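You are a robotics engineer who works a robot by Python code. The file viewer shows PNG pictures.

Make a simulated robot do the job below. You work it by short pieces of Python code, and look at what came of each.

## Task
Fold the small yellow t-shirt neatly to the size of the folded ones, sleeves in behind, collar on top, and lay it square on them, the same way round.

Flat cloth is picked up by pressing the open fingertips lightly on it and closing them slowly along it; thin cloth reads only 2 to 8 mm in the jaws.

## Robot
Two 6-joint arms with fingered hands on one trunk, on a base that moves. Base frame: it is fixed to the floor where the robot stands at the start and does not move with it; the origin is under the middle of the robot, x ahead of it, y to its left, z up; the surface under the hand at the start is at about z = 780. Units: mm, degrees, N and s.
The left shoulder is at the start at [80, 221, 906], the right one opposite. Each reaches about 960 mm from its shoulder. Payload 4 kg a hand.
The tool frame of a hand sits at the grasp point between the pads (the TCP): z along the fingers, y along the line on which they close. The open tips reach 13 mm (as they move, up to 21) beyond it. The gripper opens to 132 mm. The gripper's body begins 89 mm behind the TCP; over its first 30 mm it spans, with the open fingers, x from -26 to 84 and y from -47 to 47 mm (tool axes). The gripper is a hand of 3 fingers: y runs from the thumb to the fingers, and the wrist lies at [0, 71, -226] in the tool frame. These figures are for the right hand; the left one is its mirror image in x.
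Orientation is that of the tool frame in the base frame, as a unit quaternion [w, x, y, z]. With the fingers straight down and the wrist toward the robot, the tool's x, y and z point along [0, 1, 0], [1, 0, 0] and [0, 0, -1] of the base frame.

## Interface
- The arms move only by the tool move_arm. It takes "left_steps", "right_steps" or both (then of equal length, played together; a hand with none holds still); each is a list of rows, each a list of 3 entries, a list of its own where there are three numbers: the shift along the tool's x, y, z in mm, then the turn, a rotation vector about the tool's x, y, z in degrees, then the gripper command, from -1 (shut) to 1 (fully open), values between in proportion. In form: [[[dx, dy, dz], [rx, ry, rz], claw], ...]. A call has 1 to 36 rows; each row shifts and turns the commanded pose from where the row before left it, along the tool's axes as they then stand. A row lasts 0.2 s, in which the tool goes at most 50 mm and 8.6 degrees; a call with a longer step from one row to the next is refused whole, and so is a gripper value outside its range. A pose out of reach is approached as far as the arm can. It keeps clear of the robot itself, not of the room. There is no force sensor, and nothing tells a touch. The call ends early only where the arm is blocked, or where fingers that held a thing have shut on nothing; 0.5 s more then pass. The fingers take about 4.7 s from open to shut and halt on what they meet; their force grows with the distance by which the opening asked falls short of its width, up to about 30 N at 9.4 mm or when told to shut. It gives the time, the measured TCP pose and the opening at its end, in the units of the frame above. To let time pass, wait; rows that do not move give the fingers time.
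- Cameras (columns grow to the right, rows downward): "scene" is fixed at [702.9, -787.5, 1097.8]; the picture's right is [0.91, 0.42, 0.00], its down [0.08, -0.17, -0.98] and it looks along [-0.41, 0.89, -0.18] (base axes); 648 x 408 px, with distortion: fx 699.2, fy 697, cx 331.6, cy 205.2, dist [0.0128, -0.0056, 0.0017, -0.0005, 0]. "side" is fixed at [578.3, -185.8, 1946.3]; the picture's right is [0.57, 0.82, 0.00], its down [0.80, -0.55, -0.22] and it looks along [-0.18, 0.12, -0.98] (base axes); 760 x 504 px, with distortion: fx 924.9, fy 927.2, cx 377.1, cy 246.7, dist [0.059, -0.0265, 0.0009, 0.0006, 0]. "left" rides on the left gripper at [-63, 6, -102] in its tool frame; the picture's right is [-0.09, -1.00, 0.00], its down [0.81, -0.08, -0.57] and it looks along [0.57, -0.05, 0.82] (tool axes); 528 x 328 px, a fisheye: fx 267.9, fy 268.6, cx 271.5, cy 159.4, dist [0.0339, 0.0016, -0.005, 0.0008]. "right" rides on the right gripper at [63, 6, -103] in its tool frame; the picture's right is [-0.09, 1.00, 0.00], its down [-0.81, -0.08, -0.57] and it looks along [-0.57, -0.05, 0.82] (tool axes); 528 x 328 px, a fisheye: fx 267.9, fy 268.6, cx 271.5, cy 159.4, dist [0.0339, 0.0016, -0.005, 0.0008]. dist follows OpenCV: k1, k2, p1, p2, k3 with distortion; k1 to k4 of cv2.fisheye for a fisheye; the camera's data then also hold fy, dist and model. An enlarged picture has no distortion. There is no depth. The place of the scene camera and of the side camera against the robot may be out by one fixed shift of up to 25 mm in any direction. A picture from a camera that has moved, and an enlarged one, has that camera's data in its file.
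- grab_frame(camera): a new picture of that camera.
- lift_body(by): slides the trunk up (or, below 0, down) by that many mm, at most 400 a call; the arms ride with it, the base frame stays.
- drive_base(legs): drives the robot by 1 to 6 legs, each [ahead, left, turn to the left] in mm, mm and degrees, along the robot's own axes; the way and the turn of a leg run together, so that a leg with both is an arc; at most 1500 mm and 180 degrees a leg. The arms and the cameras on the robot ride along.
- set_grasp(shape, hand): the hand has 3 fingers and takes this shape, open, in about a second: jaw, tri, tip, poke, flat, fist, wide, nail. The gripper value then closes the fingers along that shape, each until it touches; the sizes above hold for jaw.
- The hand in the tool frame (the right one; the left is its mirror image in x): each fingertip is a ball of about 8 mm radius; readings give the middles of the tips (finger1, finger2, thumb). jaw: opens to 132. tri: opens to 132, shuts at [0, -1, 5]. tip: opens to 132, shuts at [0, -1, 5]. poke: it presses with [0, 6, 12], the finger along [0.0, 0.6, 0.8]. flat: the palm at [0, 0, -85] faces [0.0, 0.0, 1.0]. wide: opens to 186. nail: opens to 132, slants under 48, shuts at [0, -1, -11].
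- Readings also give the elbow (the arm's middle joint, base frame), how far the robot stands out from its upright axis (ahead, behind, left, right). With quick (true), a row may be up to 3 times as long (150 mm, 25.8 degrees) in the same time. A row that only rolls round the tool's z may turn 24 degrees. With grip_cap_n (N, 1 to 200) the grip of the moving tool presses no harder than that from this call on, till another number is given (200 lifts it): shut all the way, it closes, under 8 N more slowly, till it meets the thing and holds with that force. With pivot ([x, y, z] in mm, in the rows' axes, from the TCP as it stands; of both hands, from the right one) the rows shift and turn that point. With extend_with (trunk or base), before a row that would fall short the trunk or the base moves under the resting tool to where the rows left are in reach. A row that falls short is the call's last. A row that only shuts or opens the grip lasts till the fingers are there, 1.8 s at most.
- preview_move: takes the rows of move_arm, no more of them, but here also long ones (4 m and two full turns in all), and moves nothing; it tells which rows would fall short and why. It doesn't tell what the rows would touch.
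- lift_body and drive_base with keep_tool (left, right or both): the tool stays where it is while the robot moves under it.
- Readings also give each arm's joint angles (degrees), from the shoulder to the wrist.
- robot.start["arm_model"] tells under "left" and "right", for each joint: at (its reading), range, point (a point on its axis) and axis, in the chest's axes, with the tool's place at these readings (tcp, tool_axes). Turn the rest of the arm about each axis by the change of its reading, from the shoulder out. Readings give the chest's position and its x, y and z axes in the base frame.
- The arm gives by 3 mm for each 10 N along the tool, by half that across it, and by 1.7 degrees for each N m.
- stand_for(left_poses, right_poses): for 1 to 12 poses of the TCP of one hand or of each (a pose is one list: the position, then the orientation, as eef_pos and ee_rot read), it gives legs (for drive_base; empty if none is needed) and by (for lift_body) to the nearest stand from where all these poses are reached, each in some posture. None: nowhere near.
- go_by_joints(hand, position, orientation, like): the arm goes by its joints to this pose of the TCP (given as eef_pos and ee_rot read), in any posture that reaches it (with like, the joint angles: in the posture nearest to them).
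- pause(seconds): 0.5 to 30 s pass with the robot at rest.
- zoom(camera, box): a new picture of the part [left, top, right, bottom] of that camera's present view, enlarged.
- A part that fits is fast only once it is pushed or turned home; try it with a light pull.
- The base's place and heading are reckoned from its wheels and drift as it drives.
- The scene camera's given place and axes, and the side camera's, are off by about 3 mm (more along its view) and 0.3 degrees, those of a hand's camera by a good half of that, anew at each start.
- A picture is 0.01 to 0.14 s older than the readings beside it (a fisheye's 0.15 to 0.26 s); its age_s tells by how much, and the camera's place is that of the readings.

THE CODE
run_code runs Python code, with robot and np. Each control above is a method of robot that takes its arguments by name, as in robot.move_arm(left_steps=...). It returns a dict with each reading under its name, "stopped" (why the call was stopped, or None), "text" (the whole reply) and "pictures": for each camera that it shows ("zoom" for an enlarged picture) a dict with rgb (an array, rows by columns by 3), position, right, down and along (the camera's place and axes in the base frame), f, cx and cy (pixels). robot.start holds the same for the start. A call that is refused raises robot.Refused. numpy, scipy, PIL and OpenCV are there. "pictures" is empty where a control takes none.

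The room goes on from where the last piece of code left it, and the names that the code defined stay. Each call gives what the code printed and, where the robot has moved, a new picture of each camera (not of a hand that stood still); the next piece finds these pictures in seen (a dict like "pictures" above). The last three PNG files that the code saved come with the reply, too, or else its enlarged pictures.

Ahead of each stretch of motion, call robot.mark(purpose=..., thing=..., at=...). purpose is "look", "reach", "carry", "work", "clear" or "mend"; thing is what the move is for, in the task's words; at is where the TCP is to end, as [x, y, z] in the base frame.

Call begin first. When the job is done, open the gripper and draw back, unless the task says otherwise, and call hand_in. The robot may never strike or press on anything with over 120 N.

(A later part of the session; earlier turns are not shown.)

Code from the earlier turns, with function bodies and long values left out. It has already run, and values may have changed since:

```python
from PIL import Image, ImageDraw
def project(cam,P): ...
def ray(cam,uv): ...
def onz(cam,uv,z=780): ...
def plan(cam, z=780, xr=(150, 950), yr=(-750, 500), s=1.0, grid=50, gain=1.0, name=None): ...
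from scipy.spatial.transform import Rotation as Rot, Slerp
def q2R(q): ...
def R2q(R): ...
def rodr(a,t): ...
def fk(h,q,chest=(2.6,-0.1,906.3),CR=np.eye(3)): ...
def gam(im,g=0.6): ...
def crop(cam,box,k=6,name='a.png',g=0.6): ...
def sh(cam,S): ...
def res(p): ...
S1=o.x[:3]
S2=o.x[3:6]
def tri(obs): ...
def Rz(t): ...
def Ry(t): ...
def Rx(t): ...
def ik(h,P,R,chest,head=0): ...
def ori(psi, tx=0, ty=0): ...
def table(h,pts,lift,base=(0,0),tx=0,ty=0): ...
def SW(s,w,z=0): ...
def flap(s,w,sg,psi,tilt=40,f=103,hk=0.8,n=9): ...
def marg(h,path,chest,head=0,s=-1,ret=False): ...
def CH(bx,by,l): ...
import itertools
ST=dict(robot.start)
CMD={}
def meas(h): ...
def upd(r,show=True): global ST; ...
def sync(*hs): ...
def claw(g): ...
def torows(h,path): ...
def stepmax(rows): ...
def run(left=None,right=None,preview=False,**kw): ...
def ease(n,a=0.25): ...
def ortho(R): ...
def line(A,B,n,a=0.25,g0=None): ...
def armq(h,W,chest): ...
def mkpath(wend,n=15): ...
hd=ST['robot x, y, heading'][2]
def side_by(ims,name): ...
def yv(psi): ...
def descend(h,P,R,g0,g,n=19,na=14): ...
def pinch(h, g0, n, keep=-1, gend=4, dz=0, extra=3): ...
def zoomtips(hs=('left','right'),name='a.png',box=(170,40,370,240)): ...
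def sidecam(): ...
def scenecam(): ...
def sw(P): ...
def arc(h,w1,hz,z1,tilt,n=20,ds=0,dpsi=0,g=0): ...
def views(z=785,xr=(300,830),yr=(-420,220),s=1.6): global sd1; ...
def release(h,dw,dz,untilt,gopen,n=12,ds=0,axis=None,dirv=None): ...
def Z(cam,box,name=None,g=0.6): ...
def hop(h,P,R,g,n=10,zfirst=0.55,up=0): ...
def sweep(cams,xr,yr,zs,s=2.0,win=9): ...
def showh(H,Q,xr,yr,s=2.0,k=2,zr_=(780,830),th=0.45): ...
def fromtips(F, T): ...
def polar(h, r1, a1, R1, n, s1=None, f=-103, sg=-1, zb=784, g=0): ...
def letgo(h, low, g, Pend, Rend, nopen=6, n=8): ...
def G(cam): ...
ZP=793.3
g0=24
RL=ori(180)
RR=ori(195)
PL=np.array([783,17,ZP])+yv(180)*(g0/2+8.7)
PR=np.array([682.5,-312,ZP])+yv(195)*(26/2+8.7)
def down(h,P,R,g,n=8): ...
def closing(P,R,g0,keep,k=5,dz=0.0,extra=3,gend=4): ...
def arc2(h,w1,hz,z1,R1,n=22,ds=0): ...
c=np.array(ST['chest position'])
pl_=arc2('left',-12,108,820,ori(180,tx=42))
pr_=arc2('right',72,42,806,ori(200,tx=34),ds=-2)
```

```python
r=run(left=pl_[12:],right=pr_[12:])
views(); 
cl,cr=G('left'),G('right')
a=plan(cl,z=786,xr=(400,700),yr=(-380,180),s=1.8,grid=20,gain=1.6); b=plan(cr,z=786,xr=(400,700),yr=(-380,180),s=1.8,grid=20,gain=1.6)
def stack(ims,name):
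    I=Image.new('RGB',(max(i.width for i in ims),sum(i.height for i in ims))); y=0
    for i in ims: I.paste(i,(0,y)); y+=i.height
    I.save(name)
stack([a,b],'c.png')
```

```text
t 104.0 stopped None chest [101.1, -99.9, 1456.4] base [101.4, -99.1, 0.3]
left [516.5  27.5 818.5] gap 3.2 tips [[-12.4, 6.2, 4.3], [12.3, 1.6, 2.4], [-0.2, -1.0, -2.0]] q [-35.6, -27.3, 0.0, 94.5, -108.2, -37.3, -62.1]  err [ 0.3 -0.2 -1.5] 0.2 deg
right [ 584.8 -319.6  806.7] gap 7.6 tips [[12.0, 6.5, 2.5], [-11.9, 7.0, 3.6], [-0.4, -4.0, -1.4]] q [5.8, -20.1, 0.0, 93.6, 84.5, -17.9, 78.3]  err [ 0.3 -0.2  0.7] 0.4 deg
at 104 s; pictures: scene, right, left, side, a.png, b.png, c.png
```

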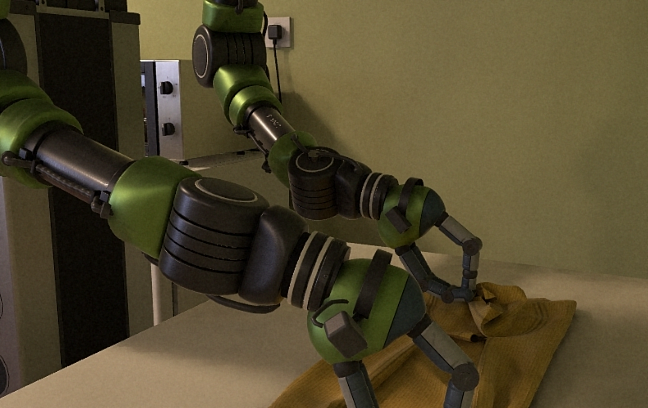

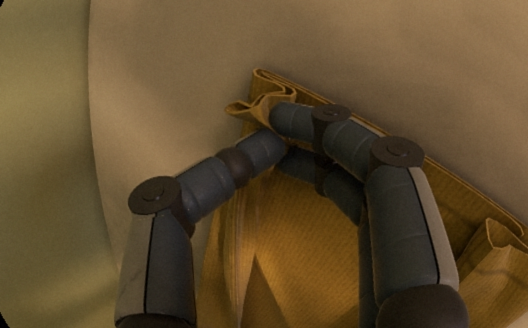

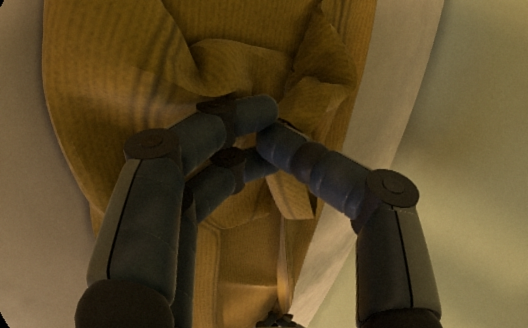

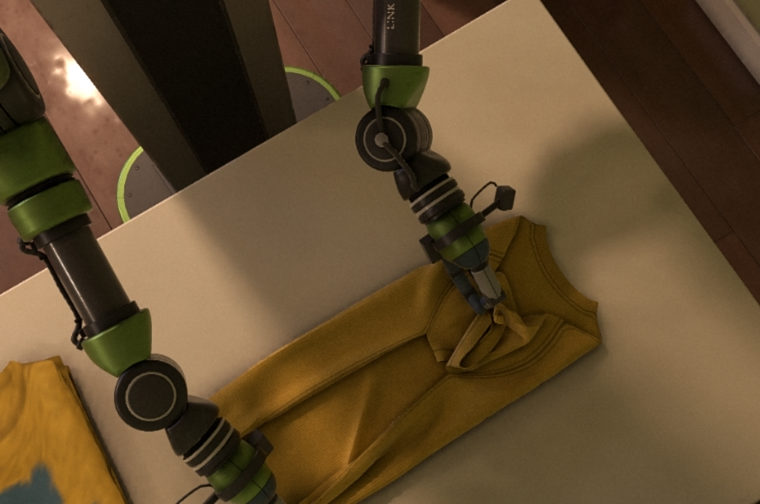

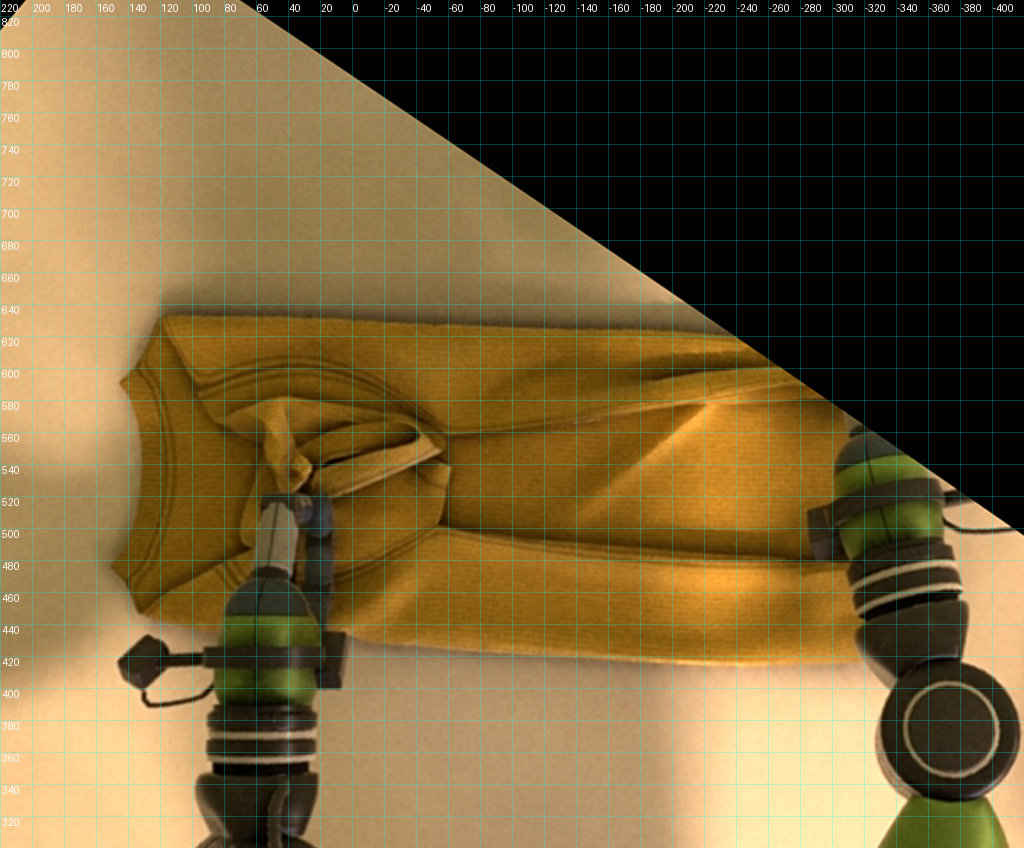

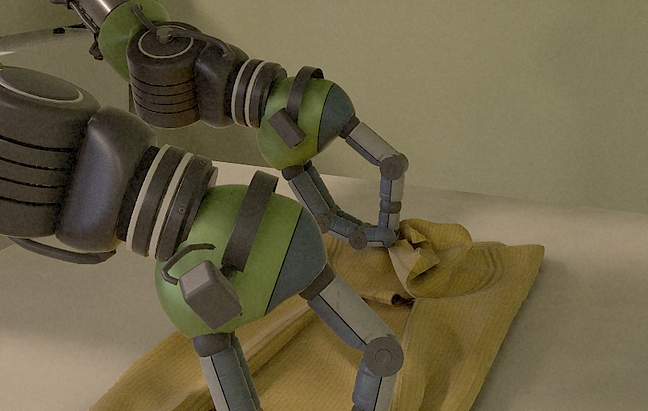

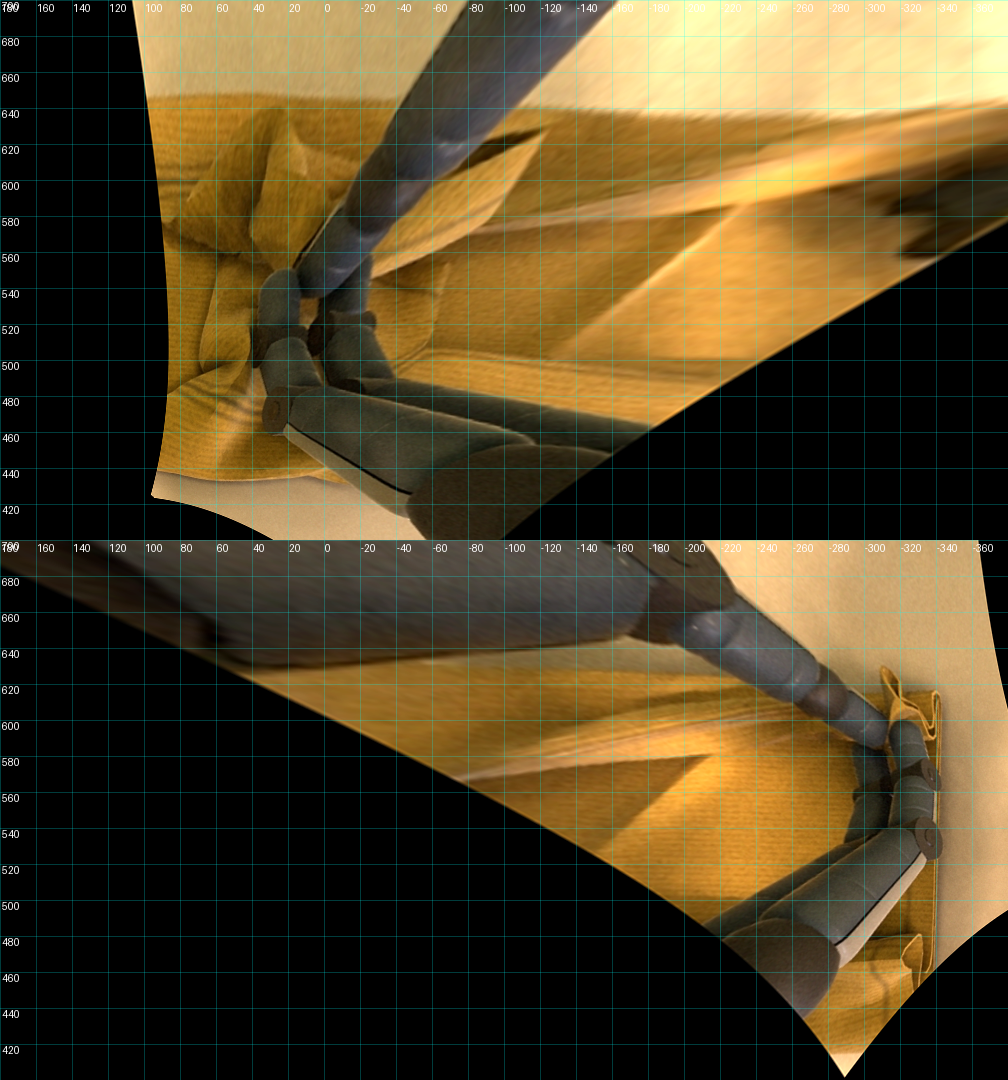

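```python
pl_=line((*CMD['left'],0),([494,31,816],ori(180,tx=48),0),6); pr_=line((*CMD['right'],0),(CMD['right'][0]+[-15,-2,0],ori(200,tx=40),0),6)
robot.mark(purpose='work',thing='spread the far sleeve and hem corner flat',at=[494,31,816])
r=run(left=pl_,right=pr_)
views(); zoomtips(name='c.png',box=(150,0,410,260))
```

```text
t 105.7 stopped None chest [100.9, -99.8, 1456.4] base [101.4, -99.1, 0.3]
left [493.6  31.2 814.8] gap 3.2 tips [[-12.4, 6.2, 4.3], [12.3, 1.6, 2.4], [-0.2, -1.0, -2.0]] q [-42.6, -29.0, 0.0, 90.3, -116.2, -48.4, -52.1]  err [-0.4  0.2 -1.2] 0.4 deg
right [ 569.8 -321.6  806.6] gap 7.6 tips [[12.0, 6.5, 2.5], [-11.9, 7.0, 3.6], [-0.4, -4.0, -1.4]] q [7.5, -22.9, 0.0, 91.7, 113.5, -21.6, 47.9]  err [ 0.3 -0.2  0.6] 0.1 deg
at 107 s; pictures: scene, right, left, side, a.png, b.png, c.png
```

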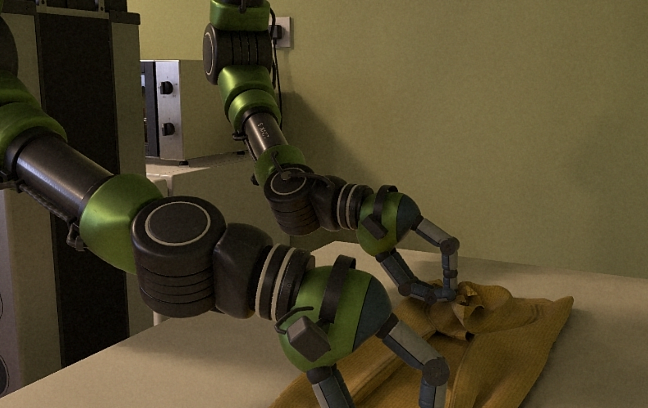

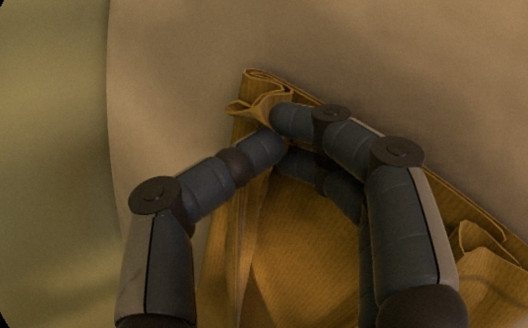

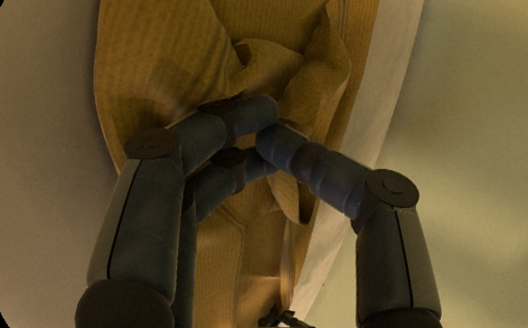

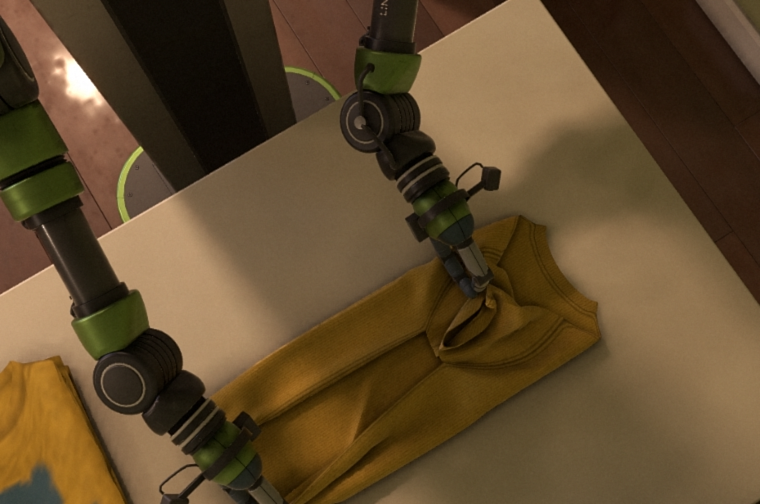

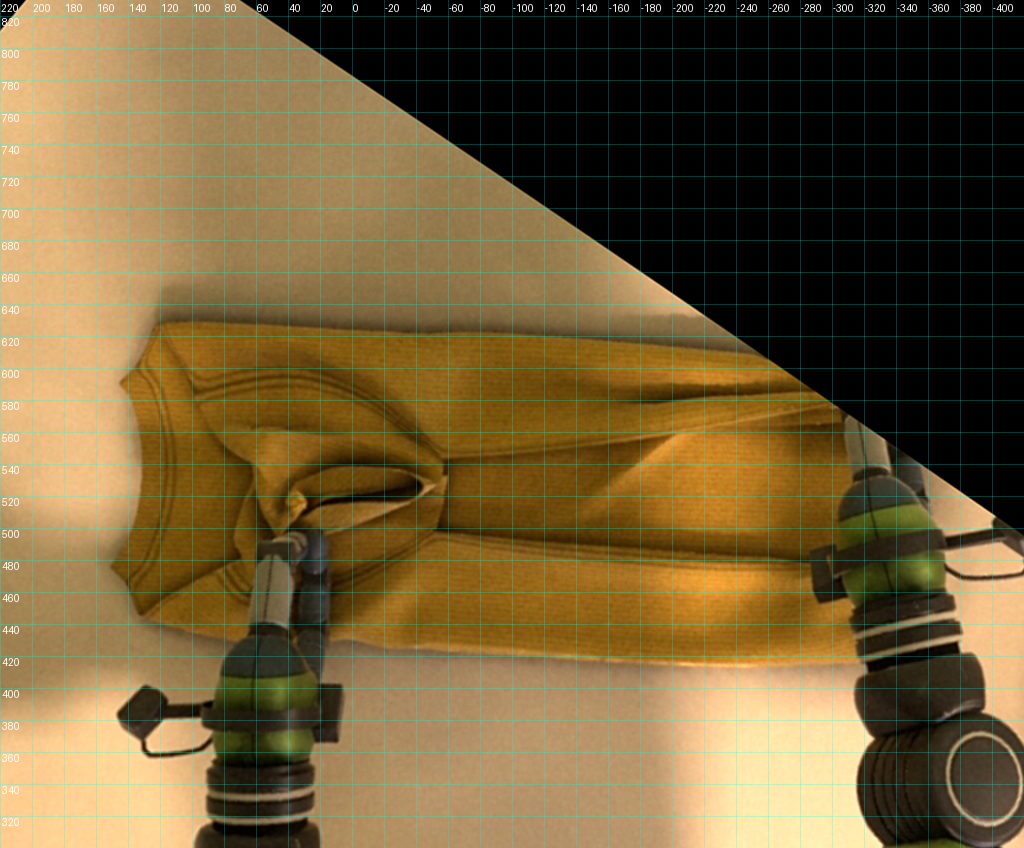

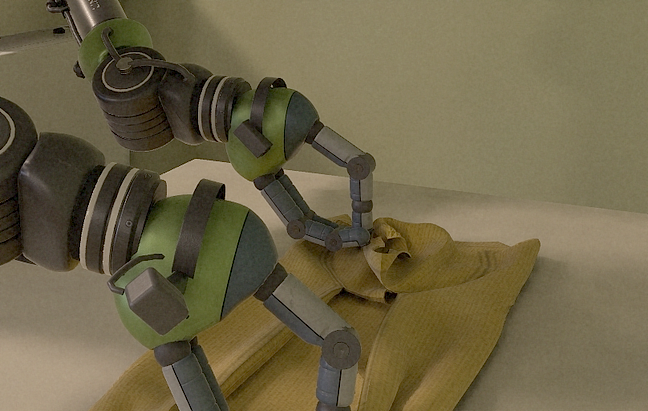

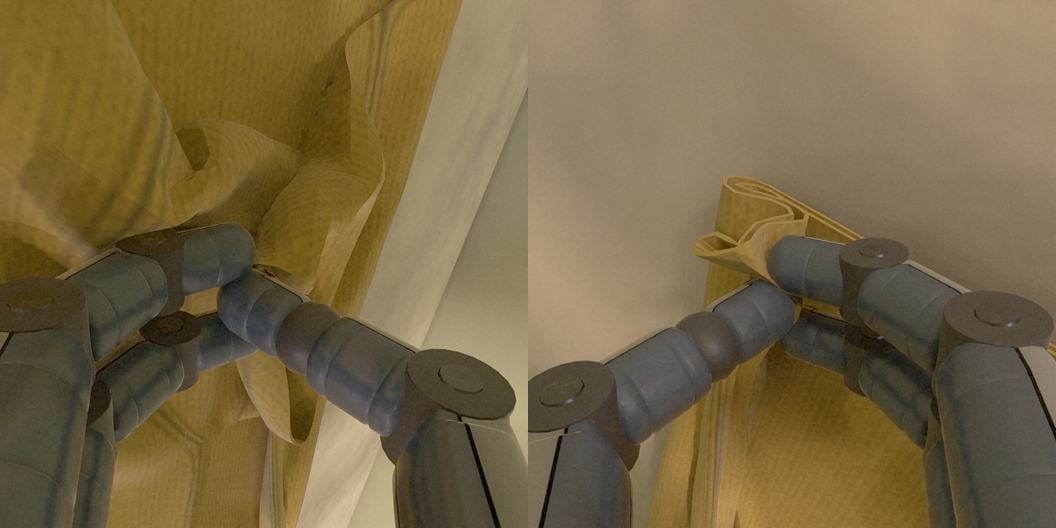

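```python
pl_=letgo('left',+1,26,[450,10,905],ori(185,tx=25)); pr_=letgo('right',+1,26,[560,-325,880],ori(215,tx=15))
c=np.array(ST['chest position'])
for h,p in (('left',pl_),('right',pr_)):
    m,qs=marg(h,[x[:2] for x in p],c,hd,ret=True); print(h,m,p[-1][0].round(0),stepmax(torows(h,p)),np.abs(np.diff(qs,axis=0)).max(0))
robot.mark(purpose='clear',thing='far side of the small yellow t-shirt',at=[450,10,905])
r=run(left=pl_,right=pr_)
views(); zoomtips(name='c.png',box=(130,0,410,280))
```

```text
left 24.217179624635776 [450.  10. 905.] (np.float64(17.9), np.float64(4.2)) [ 1.4  1.8  0.   5.8 10.3  2.7  9.6]
right 34.262568803330694 [ 560. -325.  880.] (np.float64(13.5), np.float64(5.1)) [ 1.   2.5  0.   4.9 20.3  7.8 19.4]
t 110.2 stopped None chest [101.2, -99.9, 1456.4] base [101.4, -99.1, 0.3]
left [449.2  10.  903.2] gap 26.2 tips [[-12.6, 20.9, 5.6], [11.1, 20.7, 5.3], [-0.1, -23.5, 4.0]] q [-47.5, -34.4, 0.0, 122.6, -60.6, -54.0, -104.7]  err [-0.8  0.  -1.8] 0.5 deg
right [ 560.  -325.1  880.7] gap 25.9 tips [[11.7, 20.9, 5.9], [-12.1, 20.9, 4.9], [0.2, -21.7, 3.6]] q [9.8, -17.5, 0.0, 113.2, 35.9, -55.0, 122.2]  err [ 0.  -0.1  0.7] 0.2 deg
at 110 s; pictures: scene, right, left, side, a.png, b.png, c.png
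```

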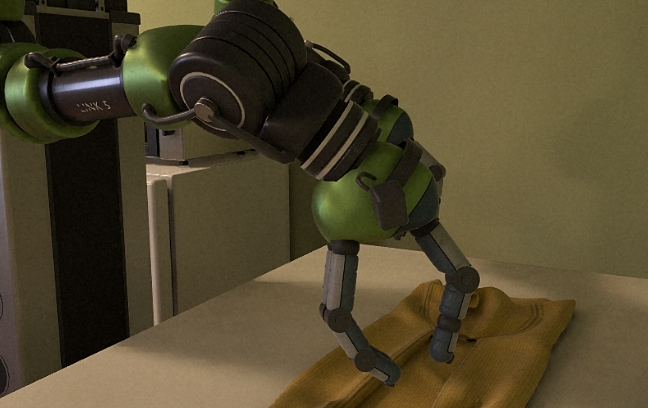

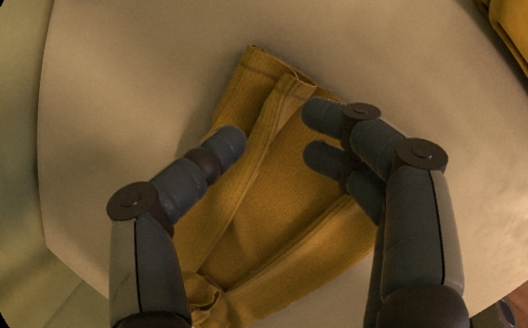

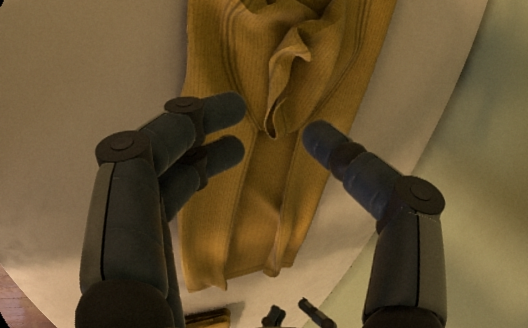

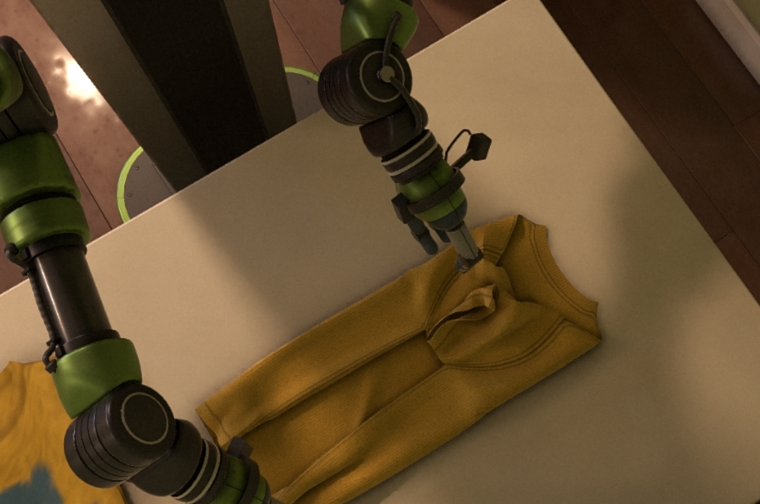

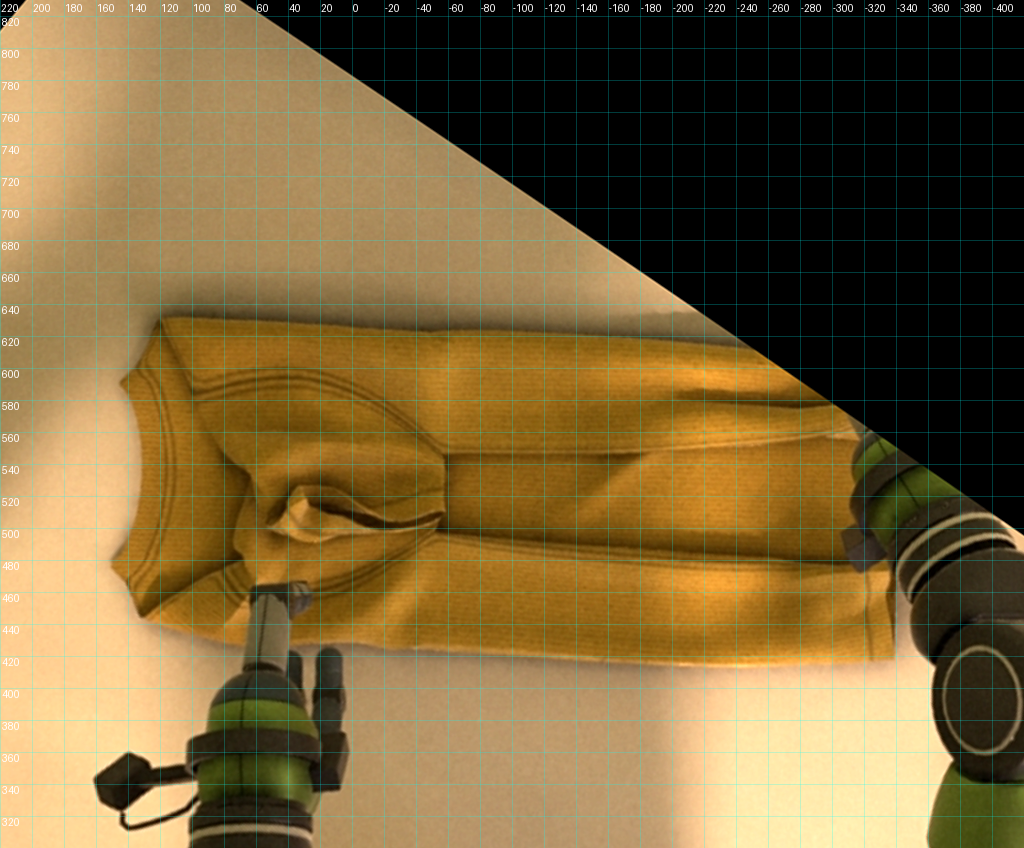

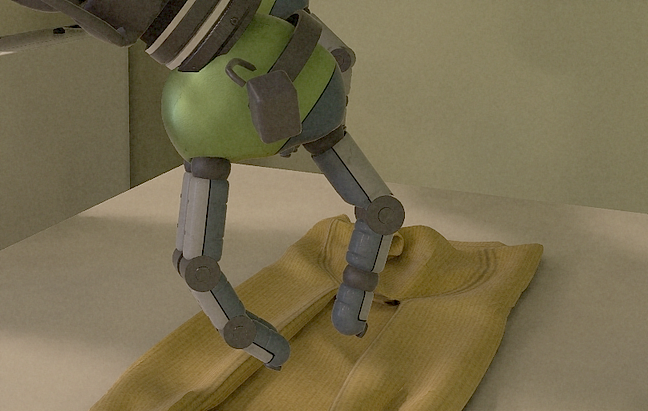

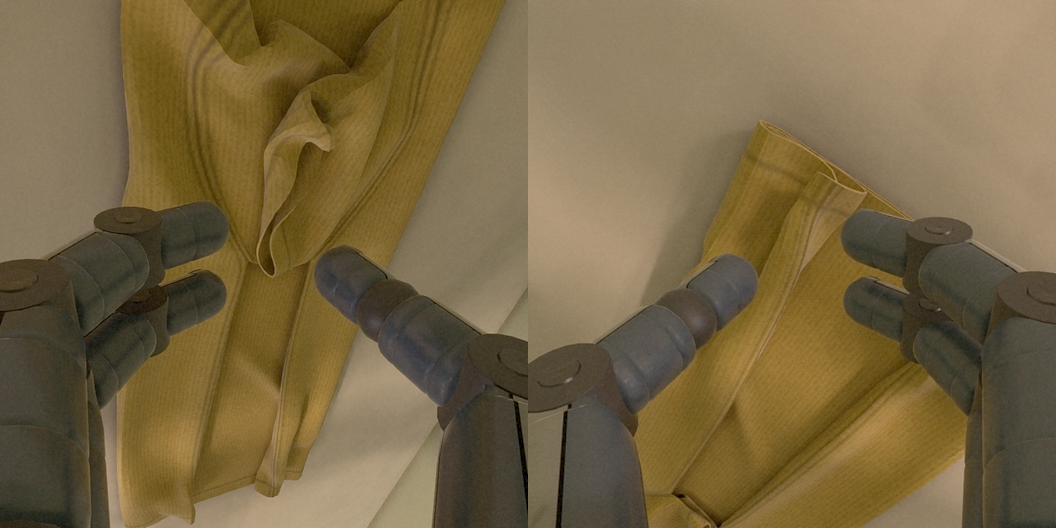

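```python
zl,a=Z('left',(240,0,350,150)); zsd,b=Z('side',(415,260,535,360)); zsd=sh(zsd,S2); side_by([a,b],'a.png')
zs1,b=Z('scene',(410,265,520,345),'b.png'); zsc=sh(zs1,S1)
zr,b=Z('right',(170,255,250,328),'c.png')
```

```text
at 110 s; pictures: a.png, b.png, c.png
```

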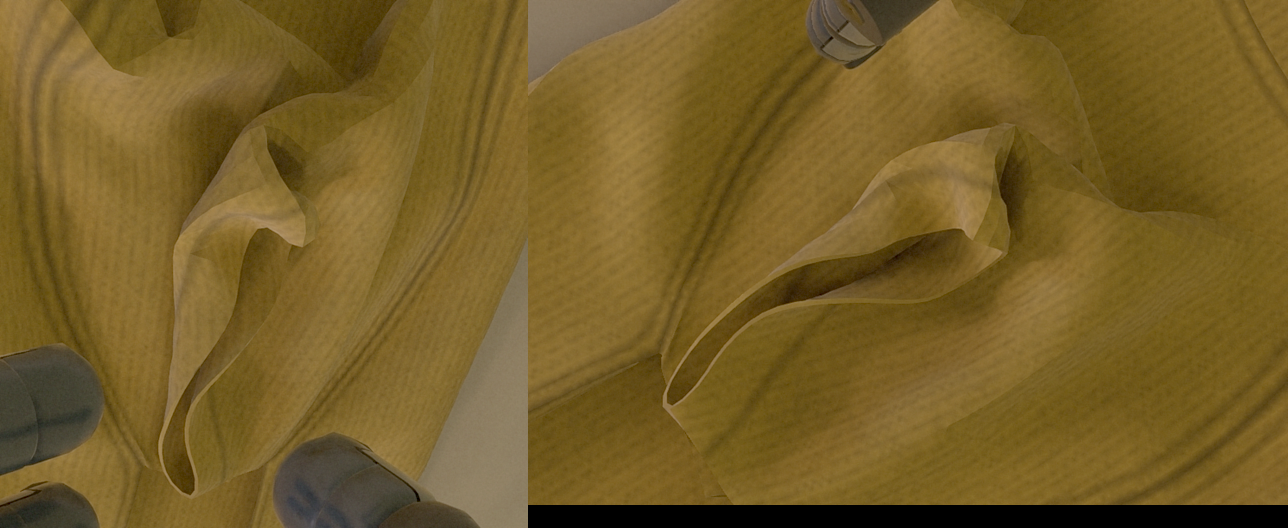

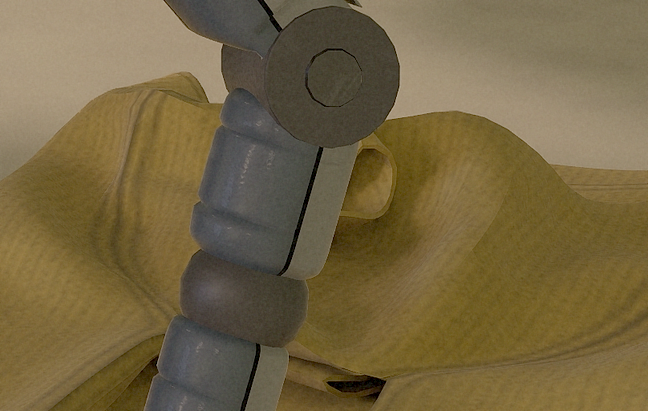

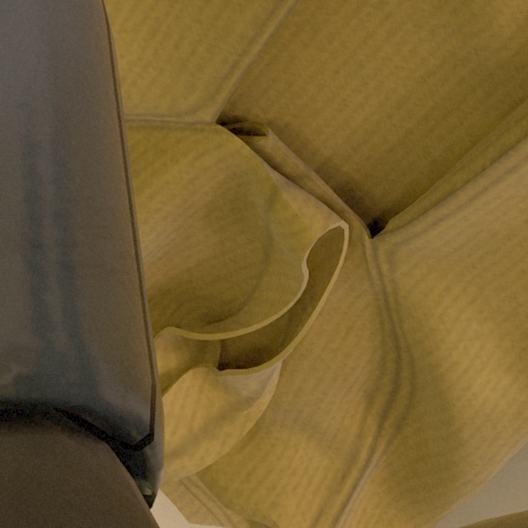

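```python
print('corner',tri([(zl,(304,246)),(zsd,(479,252))]))
print('rim',tri([(zl,(263,228)),(zsd,(434,230))]))
print('low',tri([(zl,(190,495)),(zsd,(139,403)),(zr,(345,226))]))
print('back',tri([(zl,(263,127)),(zsd,(484,125))]))
print('bulge',tri([(zl,(176,245)),(zsd,(345,180))]))
print('rim2',tri([(zr,(220,370)),(zsd,(434,230))]),tri([(zr,(170,330)),(zsd,(410,298))]))
```

```text
corner (array([527. ,  26.6, 811.3]), [np.float64(2.8), np.float64(2.8)])
rim (array([517.5,  25.4, 802. ]), [np.float64(0.4), np.float64(0.4)])
low (array([510.5, -57.9, 800.5]), [np.float64(3.2), np.float64(0.8), np.float64(3.7)])
back (array([504.4,  49.2, 812.3]), [np.float64(1.1), np.float64(1.1)])
bulge (array([495.5,  16.9, 795.5]), [np.float64(1.8), np.float64(1.8)])
rim2 (array([512.3,  24.7, 800.9]), [np.float64(4.9), np.float64(4.9)]) (array([526.6,   9.8, 805.6]), [np.float64(1.1), np.float64(1.1)])
at 110 s; pictures: none, as the robot has not moved
```

```python
T=np.array([541,31,813.]); F=np.array([496,29,805.])
Pg,Rg,gg=fromtips(F,T); print(Pg,gg,Rg[:,2].round(2))
pl_=hop('left',Pg,Rg,gg,n=9)+closing(Pg,Rg,gg,+0.2,k=5)
robot.mark(purpose='mend',thing='upper corner of the far cuff',at=pl_[-1][0].round(0).tolist())
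r=run(left=pl_)
zoomtips(hs=('left',),box=(170,30,370,230))
Z('side',(415,260,535,360),'b.png');
```

```text
[517.3  29.9 813.4] 29.349316934791496 [ 0.1  0.  -1. ]
t 114.7 stopped None chest [101.5, -100.2, 1456.4] base [101.4, -99.1, 0.3]
left [515.1  29.5 811.7] gap 7.0 tips [[-12.1, 9.3, 2.5], [11.4, 1.8, 0.8], [0.3, -2.0, -1.6]] q [-23.0, -19.4, 0.0, 104.6, -28.5, -42.7, -141.1]  err [ 0.3 -0.3 -1.3] 0.2 deg
right [ 560.4 -325.3  880.6] gap 25.9 tips [[11.7, 20.9, 5.9], [-12.1, 20.9, 4.9], [0.2, -21.7, 3.6]] q [9.8, -17.5, 0.0, 113.2, 36.0, -55.0, 122.2]  err [ 0.4 -0.3  0.6] 0.2 deg
at 115 s; pictures: scene, left, side, a.png, b.png
```

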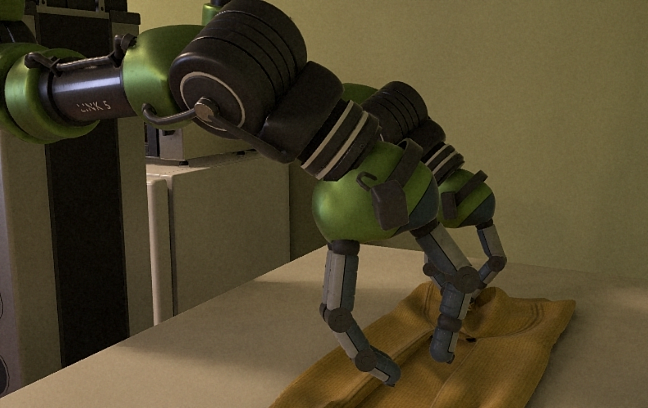

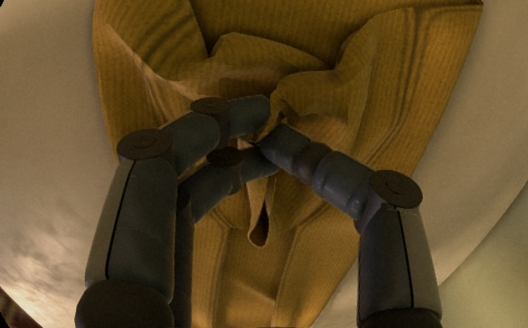

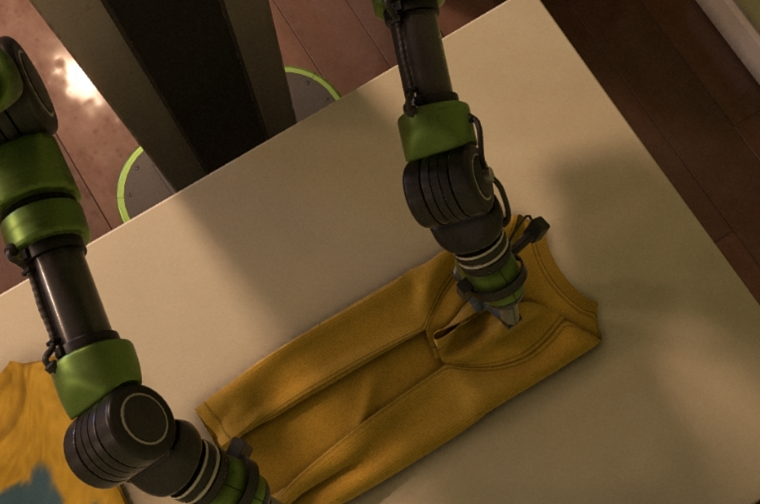

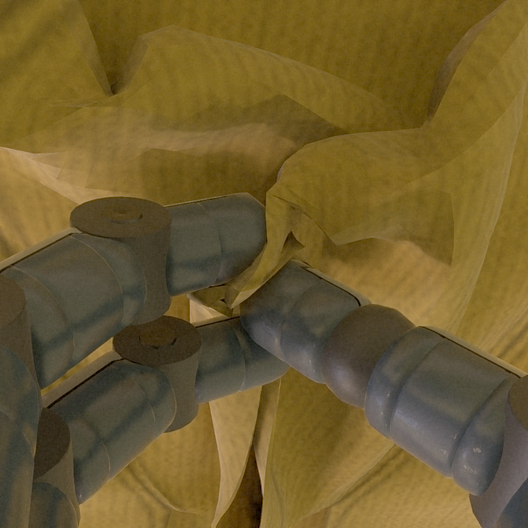

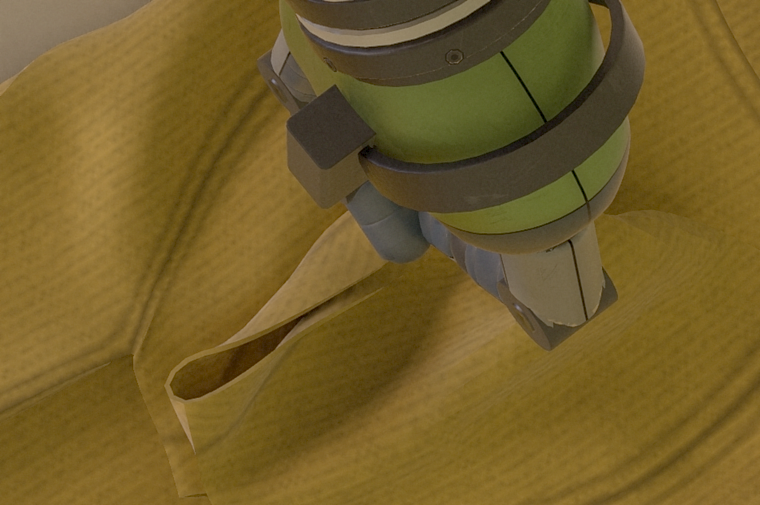

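```python
pl_=hop('left',[476,42,815],ori(185,tx=40),0,n=9,up=14)
robot.mark(purpose='mend',thing='draw the far sleeve flat',at=[476,42,815])
r=run(left=pl_)
views(xr=(380,680),s=1.7); zoomtips(hs=('left',),name='c.png',box=(170,0,430,260))
```

```text
t 117.0 stopped None chest [101.2, -99.9, 1456.4] base [101.4, -99.1, 0.3]
left [475.7  41.5 813.7] gap 5.7 tips [[-11.9, 7.6, 3.5], [11.4, 1.8, 0.8], [0.3, -2.0, -1.6]] q [-41.7, -32.0, 0.0, 97.2, -101.5, -44.8, -61.3]  err [-0.3 -0.5 -1.3] 0.4 deg
right [ 560.1 -325.1  880.8] gap 25.9 tips [[11.7, 20.9, 5.9], [-12.1, 20.9, 4.9], [0.2, -21.7, 3.6]] q [9.8, -17.5, 0.0, 113.2, 36.0, -55.0, 122.2]  err [ 0.1 -0.1  0.8] 0.2 deg
at 118 s; pictures: scene, left, side, a.png, b.png, c.png
```

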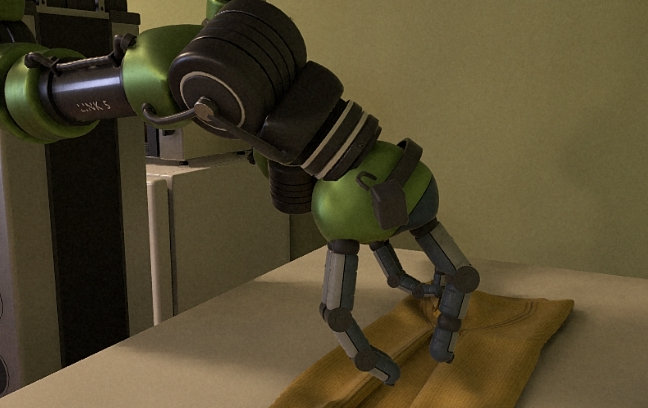

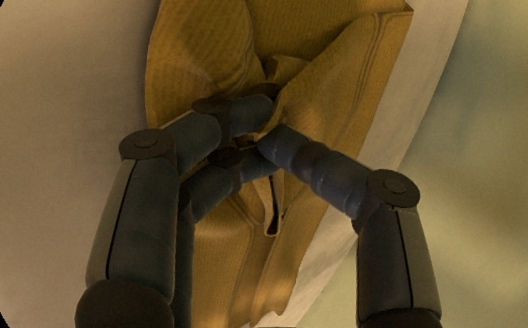

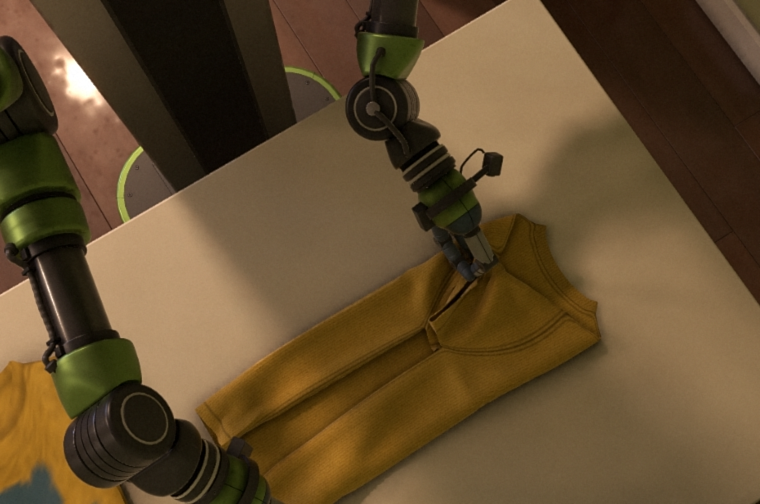

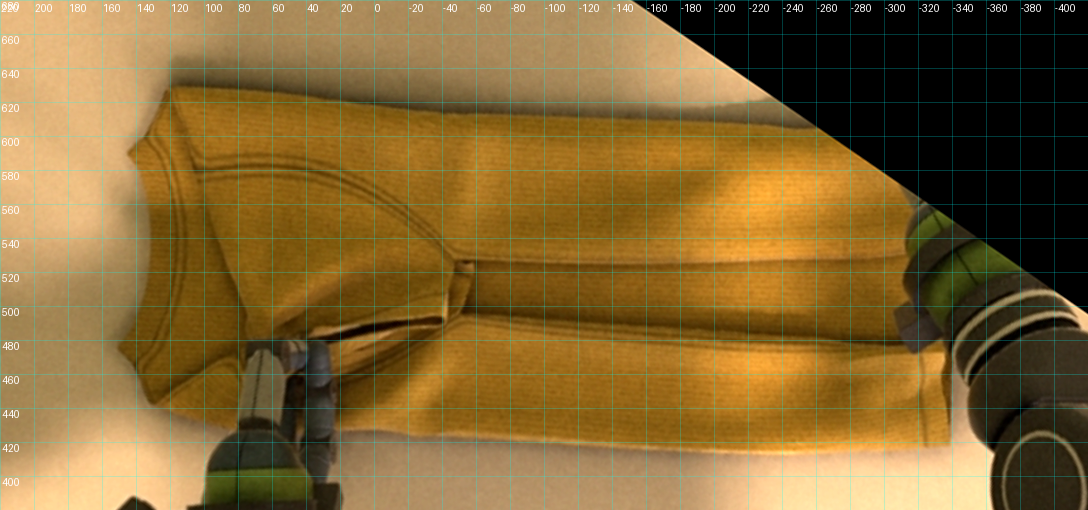

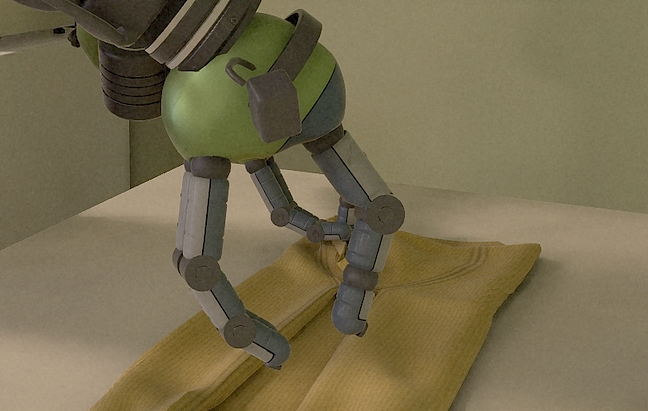

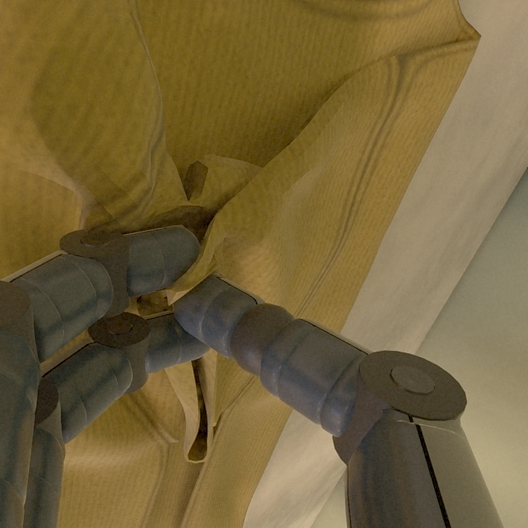

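```python
def caps(h,q,chest,head=0):
    CR=Rz(np.radians(head)); P,R,pt,ax=fk(h,q,chest,CR); sg=1 if h=='right' else -1
    T=lambda v:P+R@np.array(v,float)
    palm=T([0,0,-128])
    return [(pt[1],pt[3],55),(pt[3]-ax[3]*20,pt[3]+ax[3]*20,62),(pt[3],pt[5],44),(pt[5]-ax[5]*20,pt[5]+ax[5]*20,52),(pt[5],palm,42),(palm,palm,50),
            (T([sg*72,6,-106]),T([sg*40,6,-130]),18),(T([-sg*55,20,-120]),T([-sg*55,20,-120]),16),(T([0,35,-50]),T([0,-35,-50]),24),(T([0,0,-5]),T([0,0,-5]),18),(pt[1]+[0,0,110],pt[1],75)]
def segd(a,b,c,d):
    u=b-a;v=d-c;w=a-c;A=u@u+1e-9;B=u@v;C=v@v+1e-9;D=u@w;E=v@w;den=A*C-B*B
    s=np.clip((B*E-C*D)/den,0,1) if den>1e-6 else 0.
    t=np.clip((B*s+E)/C,0,1); s=np.clip((B*t-D)/A,0,1); return np.linalg.norm(w+s*u-t*v)
def clear(qL,qR,chest,head=0,which=False):
    A=caps('left',qL,chest,head);B=caps('right',qR,chest,head)
    m=min((segd(a[0],a[1],b[0],b[1])-a[2]-b[2],i,j) for i,a in enumerate(A) for j,b in enumerate(B))
    return m if which else m[0]
def evalp(pl,pr,chest,head=0,sL=-1,sR=-1):
    mL,qL=marg('left',[p[:2] for p in pl],chest,head,s=sL,ret=True)
    if mL<0: return mL,None,None
    mR,qR=marg('right',[p[:2] for p in pr],chest,head,s=sR,ret=True)
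    if mR<0: return mL,mR,None
    return mL,mR,min(clear(a,b,chest,head) for a,b in zip(qL,qR))
def cross(x0,x1,psi,tilt,n=7):
    out=[]
    for t in np.linspace(0,1,n):
        a=np.pi*t; out.append((np.array([x0+(x1-x0)*t,-100-220*np.cos(a),796+190*np.sin(a)+15*t]),ori(psi,ty=-tilt*t)))
    return out
res_=[]
for bx,by,l,h_ in itertools.product((50,100,150),(-100,-150,-200,-250),(400,475,550),(0,)):
    ch=CH(bx,by,l)
    for nm,(xl,xr_) in (('Lnear',((442,462),(580,602))),('Lfar',((580,602),(442,462)))):
        for pL,pR in ((90,-90),(105,-90),(105,-105),(90,-105),(75,-90)):
            e=evalp(cross(*xl,pL,15),cross(*xr_,pR,15),ch,h_)
            if e[2] is not None: res_.append((round(min(e[0],e[1],e[2]/1.5)),nm,bx,by,l,h_,pL,pR,np.round(e)))
res_.sort(key=lambda x:-x[0])
for nm in ('Lnear','Lfar'):
    for x in [x for x in res_ if x[1]==nm][:12]: print(x)
```

```text
(2, 'Lnear', 150, -100, 550, 0, 105, -90, array([9., 9., 3.]))
(0, 'Lnear', 150, -100, 550, 0, 105, -105, array([ 9., 18.,  0.]))
(-2, 'Lnear', 150, -100, 550, 0, 90, -90, array([ 3.,  9., -3.]))
(-8, 'Lnear', 50, -100, 475, 0, 105, -105, array([  8.,   6., -12.]))
(-10, 'Lnear', 150, -100, 550, 0, 90, -105, array([  3.,  18., -15.]))
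(-11, 'Lnear', 100, -100, 475, 0, 105, -105, array([  7.,   8., -16.]))
(-12, 'Lnear', 100, -100, 475, 0, 105, -90, array([  7.,   0., -19.]))
(-12, 'Lnear', 150, -100, 475, 0, 105, -105, array([  2.,   7., -19.]))
(-21, 'Lnear', 50, -100, 400, 0, 105, -105, array([  1.,   0., -31.]))
(-10, 'Lfar', 50, -100, 475, 0, 105, -105, array([ 14.,   7., -15.]))
(-12, 'Lfar', 50, -100, 475, 0, 90, -105, array([  5.,   7., -18.]))
(-12, 'Lfar', 100, -100, 550, 0, 105, -90, array([ 19.,  11., -18.]))
(-13, 'Lfar', 100, -100, 550, 0, 90, -90, array([ 10.,  11., -19.]))
(-14, 'Lfar', 100, -100, 475, 0, 105, -105, array([ 12.,   7., -21.]))
(-15, 'Lfar', 100, -100, 550, 0, 75, -90, array([  1.,  11., -22.]))
(-15, 'Lfar', 150, -100, 550, 0, 105, -90, array([ 17.,  12., -23.]))
(-16, 'Lfar', 100, -100, 475, 0, 90, -105, array([  3.,   7., -24.]))
(-16, 'Lfar', 100, -100, 550, 0, 105, -105, array([ 19.,  11., -25.]))
(-17, 'Lfar', 50, -150, 475, 0, 105, -90, array([ 10.,   3., -26.]))
(-17, 'Lfar', 100, -100, 550, 0, 90, -105, array([ 10.,  11., -25.]))
(-17, 'Lfar', 150, -100, 550, 0, 90, -90, array([  8.,  12., -25.]))
at 118 s; pictures: none, as the robot has not moved
```

```python
import time
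def evalpose(PL,PR,pL,pR,lL,lR,ch,h_,tyL=0,tyR=0):
    return evalp([(np.array(PL,float),ori(pL,tx=lL,ty=tyL))],[(np.array(PR,float),ori(pR,tx=lR,ty=tyR))],ch,h_)
t0=time.time()
A_=([440,-322,796],[580,-329,796]); B_=([462,112,798],[604,106,798])
out=[]
for bx,by,l,h_ in itertools.product((100,160),(50,-25,-100,-175,-250,-325),(475,550,610),(-20,0,20)):
    ch=CH(bx,by,l); row=[]
    for PP in (A_,B_):
        best=(-99,)
        for pL,pR in ((90,-90),(105,-90),(105,-105),(105,-75)):
            e=evalpose(*PP,pL,pR,8,-8,ch,h_)
            if e[2] is not None:
                sc=min(e[0],e[1],e[2]/1.5)
                if sc>best[0]: best=(round(sc),pL,pR,np.round(e).tolist())
        row.append(best)
    out.append((min(row[0][0],row[1][0]),bx,by,l,h_,row))
out.sort(key=lambda x:-x[0])
for o in out[:14]: print(o)
print('A best'); 
for o in sorted(out,key=lambda x:-x[5][0][0])[:6]: print(o[1:5],o[5][0])
print('B best'); 
for o in sorted(out,key=lambda x:-x[5][1][0])[:6]: print(o[1:5],o[5][1])
print(time.time()-t0)
```

```text
(14, 160, -175, 610, 20, [(24, 105, -90, [27.0, 25.0, 36.0]), (14, 105, -105, [34.0, 14.0, 27.0])])
(13, 100, -250, 475, 20, [(18, 105, -105, [35.0, 25.0, 26.0]), (13, 105, -105, [13.0, 19.0, 27.0])])
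(12, 100, -100, 610, 20, [(12, 105, -75, [17.0, 12.0, 17.0]), (18, 105, -105, [46.0, 20.0, 28.0])])
(12, 100, -175, 550, 20, [(12, 90, -90, [42.0, 18.0, 18.0]), (18, 105, -105, [30.0, 21.0, 27.0])])
(12, 160, -175, 475, 0, [(12, 90, -90, [27.0, 12.0, 23.0]), (12, 105, -90, [12.0, 23.0, 39.0])])
(10, 160, -175, 550, 20, [(10, 90, -90, [36.0, 17.0, 14.0]), (26, 105, -90, [27.0, 31.0, 39.0])])
(9, 160, 50, 610, -20, [(13, 105, -105, [13.0, 20.0, 22.0]), (9, 105, -105, [31.0, 9.0, 27.0])])
(9, 160, -250, 475, 20, [(18, 105, -105, [28.0, 26.0, 26.0]), (9, 105, -75, [9.0, 24.0, 44.0])])
(9, 160, -250, 550, 20, [(26, 105, -90, [32.0, 26.0, 39.0]), (9, 105, -105, [18.0, 9.0, 27.0])])
(8, 160, -100, 475, -20, [(8, 90, -90, [12.0, 9.0, 12.0]), (12, 105, -90, [12.0, 14.0, 38.0])])
(7, 100, 50, 550, -20, [(10, 90, -90, [18.0, 10.0, 23.0]), (7, 105, -105, [35.0, 7.0, 27.0])])
(7, 100, -175, 475, 20, [(7, 90, -90, [42.0, 8.0, 10.0]), (20, 105, -75, [20.0, 31.0, 44.0])])
(7, 160, -100, 610, 20, [(7, 105, -75, [18.0, 10.0, 11.0]), (26, 105, -90, [45.0, 30.0, 39.0])])
(5, 100, -100, 550, 0, [(8, 105, -90, [12.0, 17.0, 12.0]), (5, 105, -105, [36.0, 5.0, 27.0])])
A best
(100, -250, 610, 0) (28, 105, -75, [37.0, 28.0, 42.0])
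(100, -325, 550, 0) (28, 105, -75, [45.0, 28.0, 42.0])
(100, -325, 610, 20) (28, 105, -75, [54.0, 32.0, 42.0])
(160, -325, 610, 0) (28, 105, -75, [41.0, 36.0, 42.0])
(160, -325, 610, 20) (28, 105, -75, [52.0, 33.0, 42.0])
(160, -325, 550, 0) (27, 105, -75, [35.0, 27.0, 42.0])
B best
(160, -100, 550, 20) (30, 105, -75, [38.0, 42.0, 44.0])
(160, -25, 550, 20) (30, 105, -75, [44.0, 37.0, 44.0])
(160, -25, 610, 20) (30, 105, -75, [50.0, 38.0, 44.0])
(160, -25, 550, 0) (29, 105, -75, [35.0, 32.0, 44.0])
(100, -100, 475, 20) (29, 105, -75, [29.0, 34.0, 44.0])
(160, 50, 550, 0) (29, 105, -75, [38.0, 33.0, 44.0])
1.6342287063598633
at 118 s; pictures: none, as the robot has not moved
```

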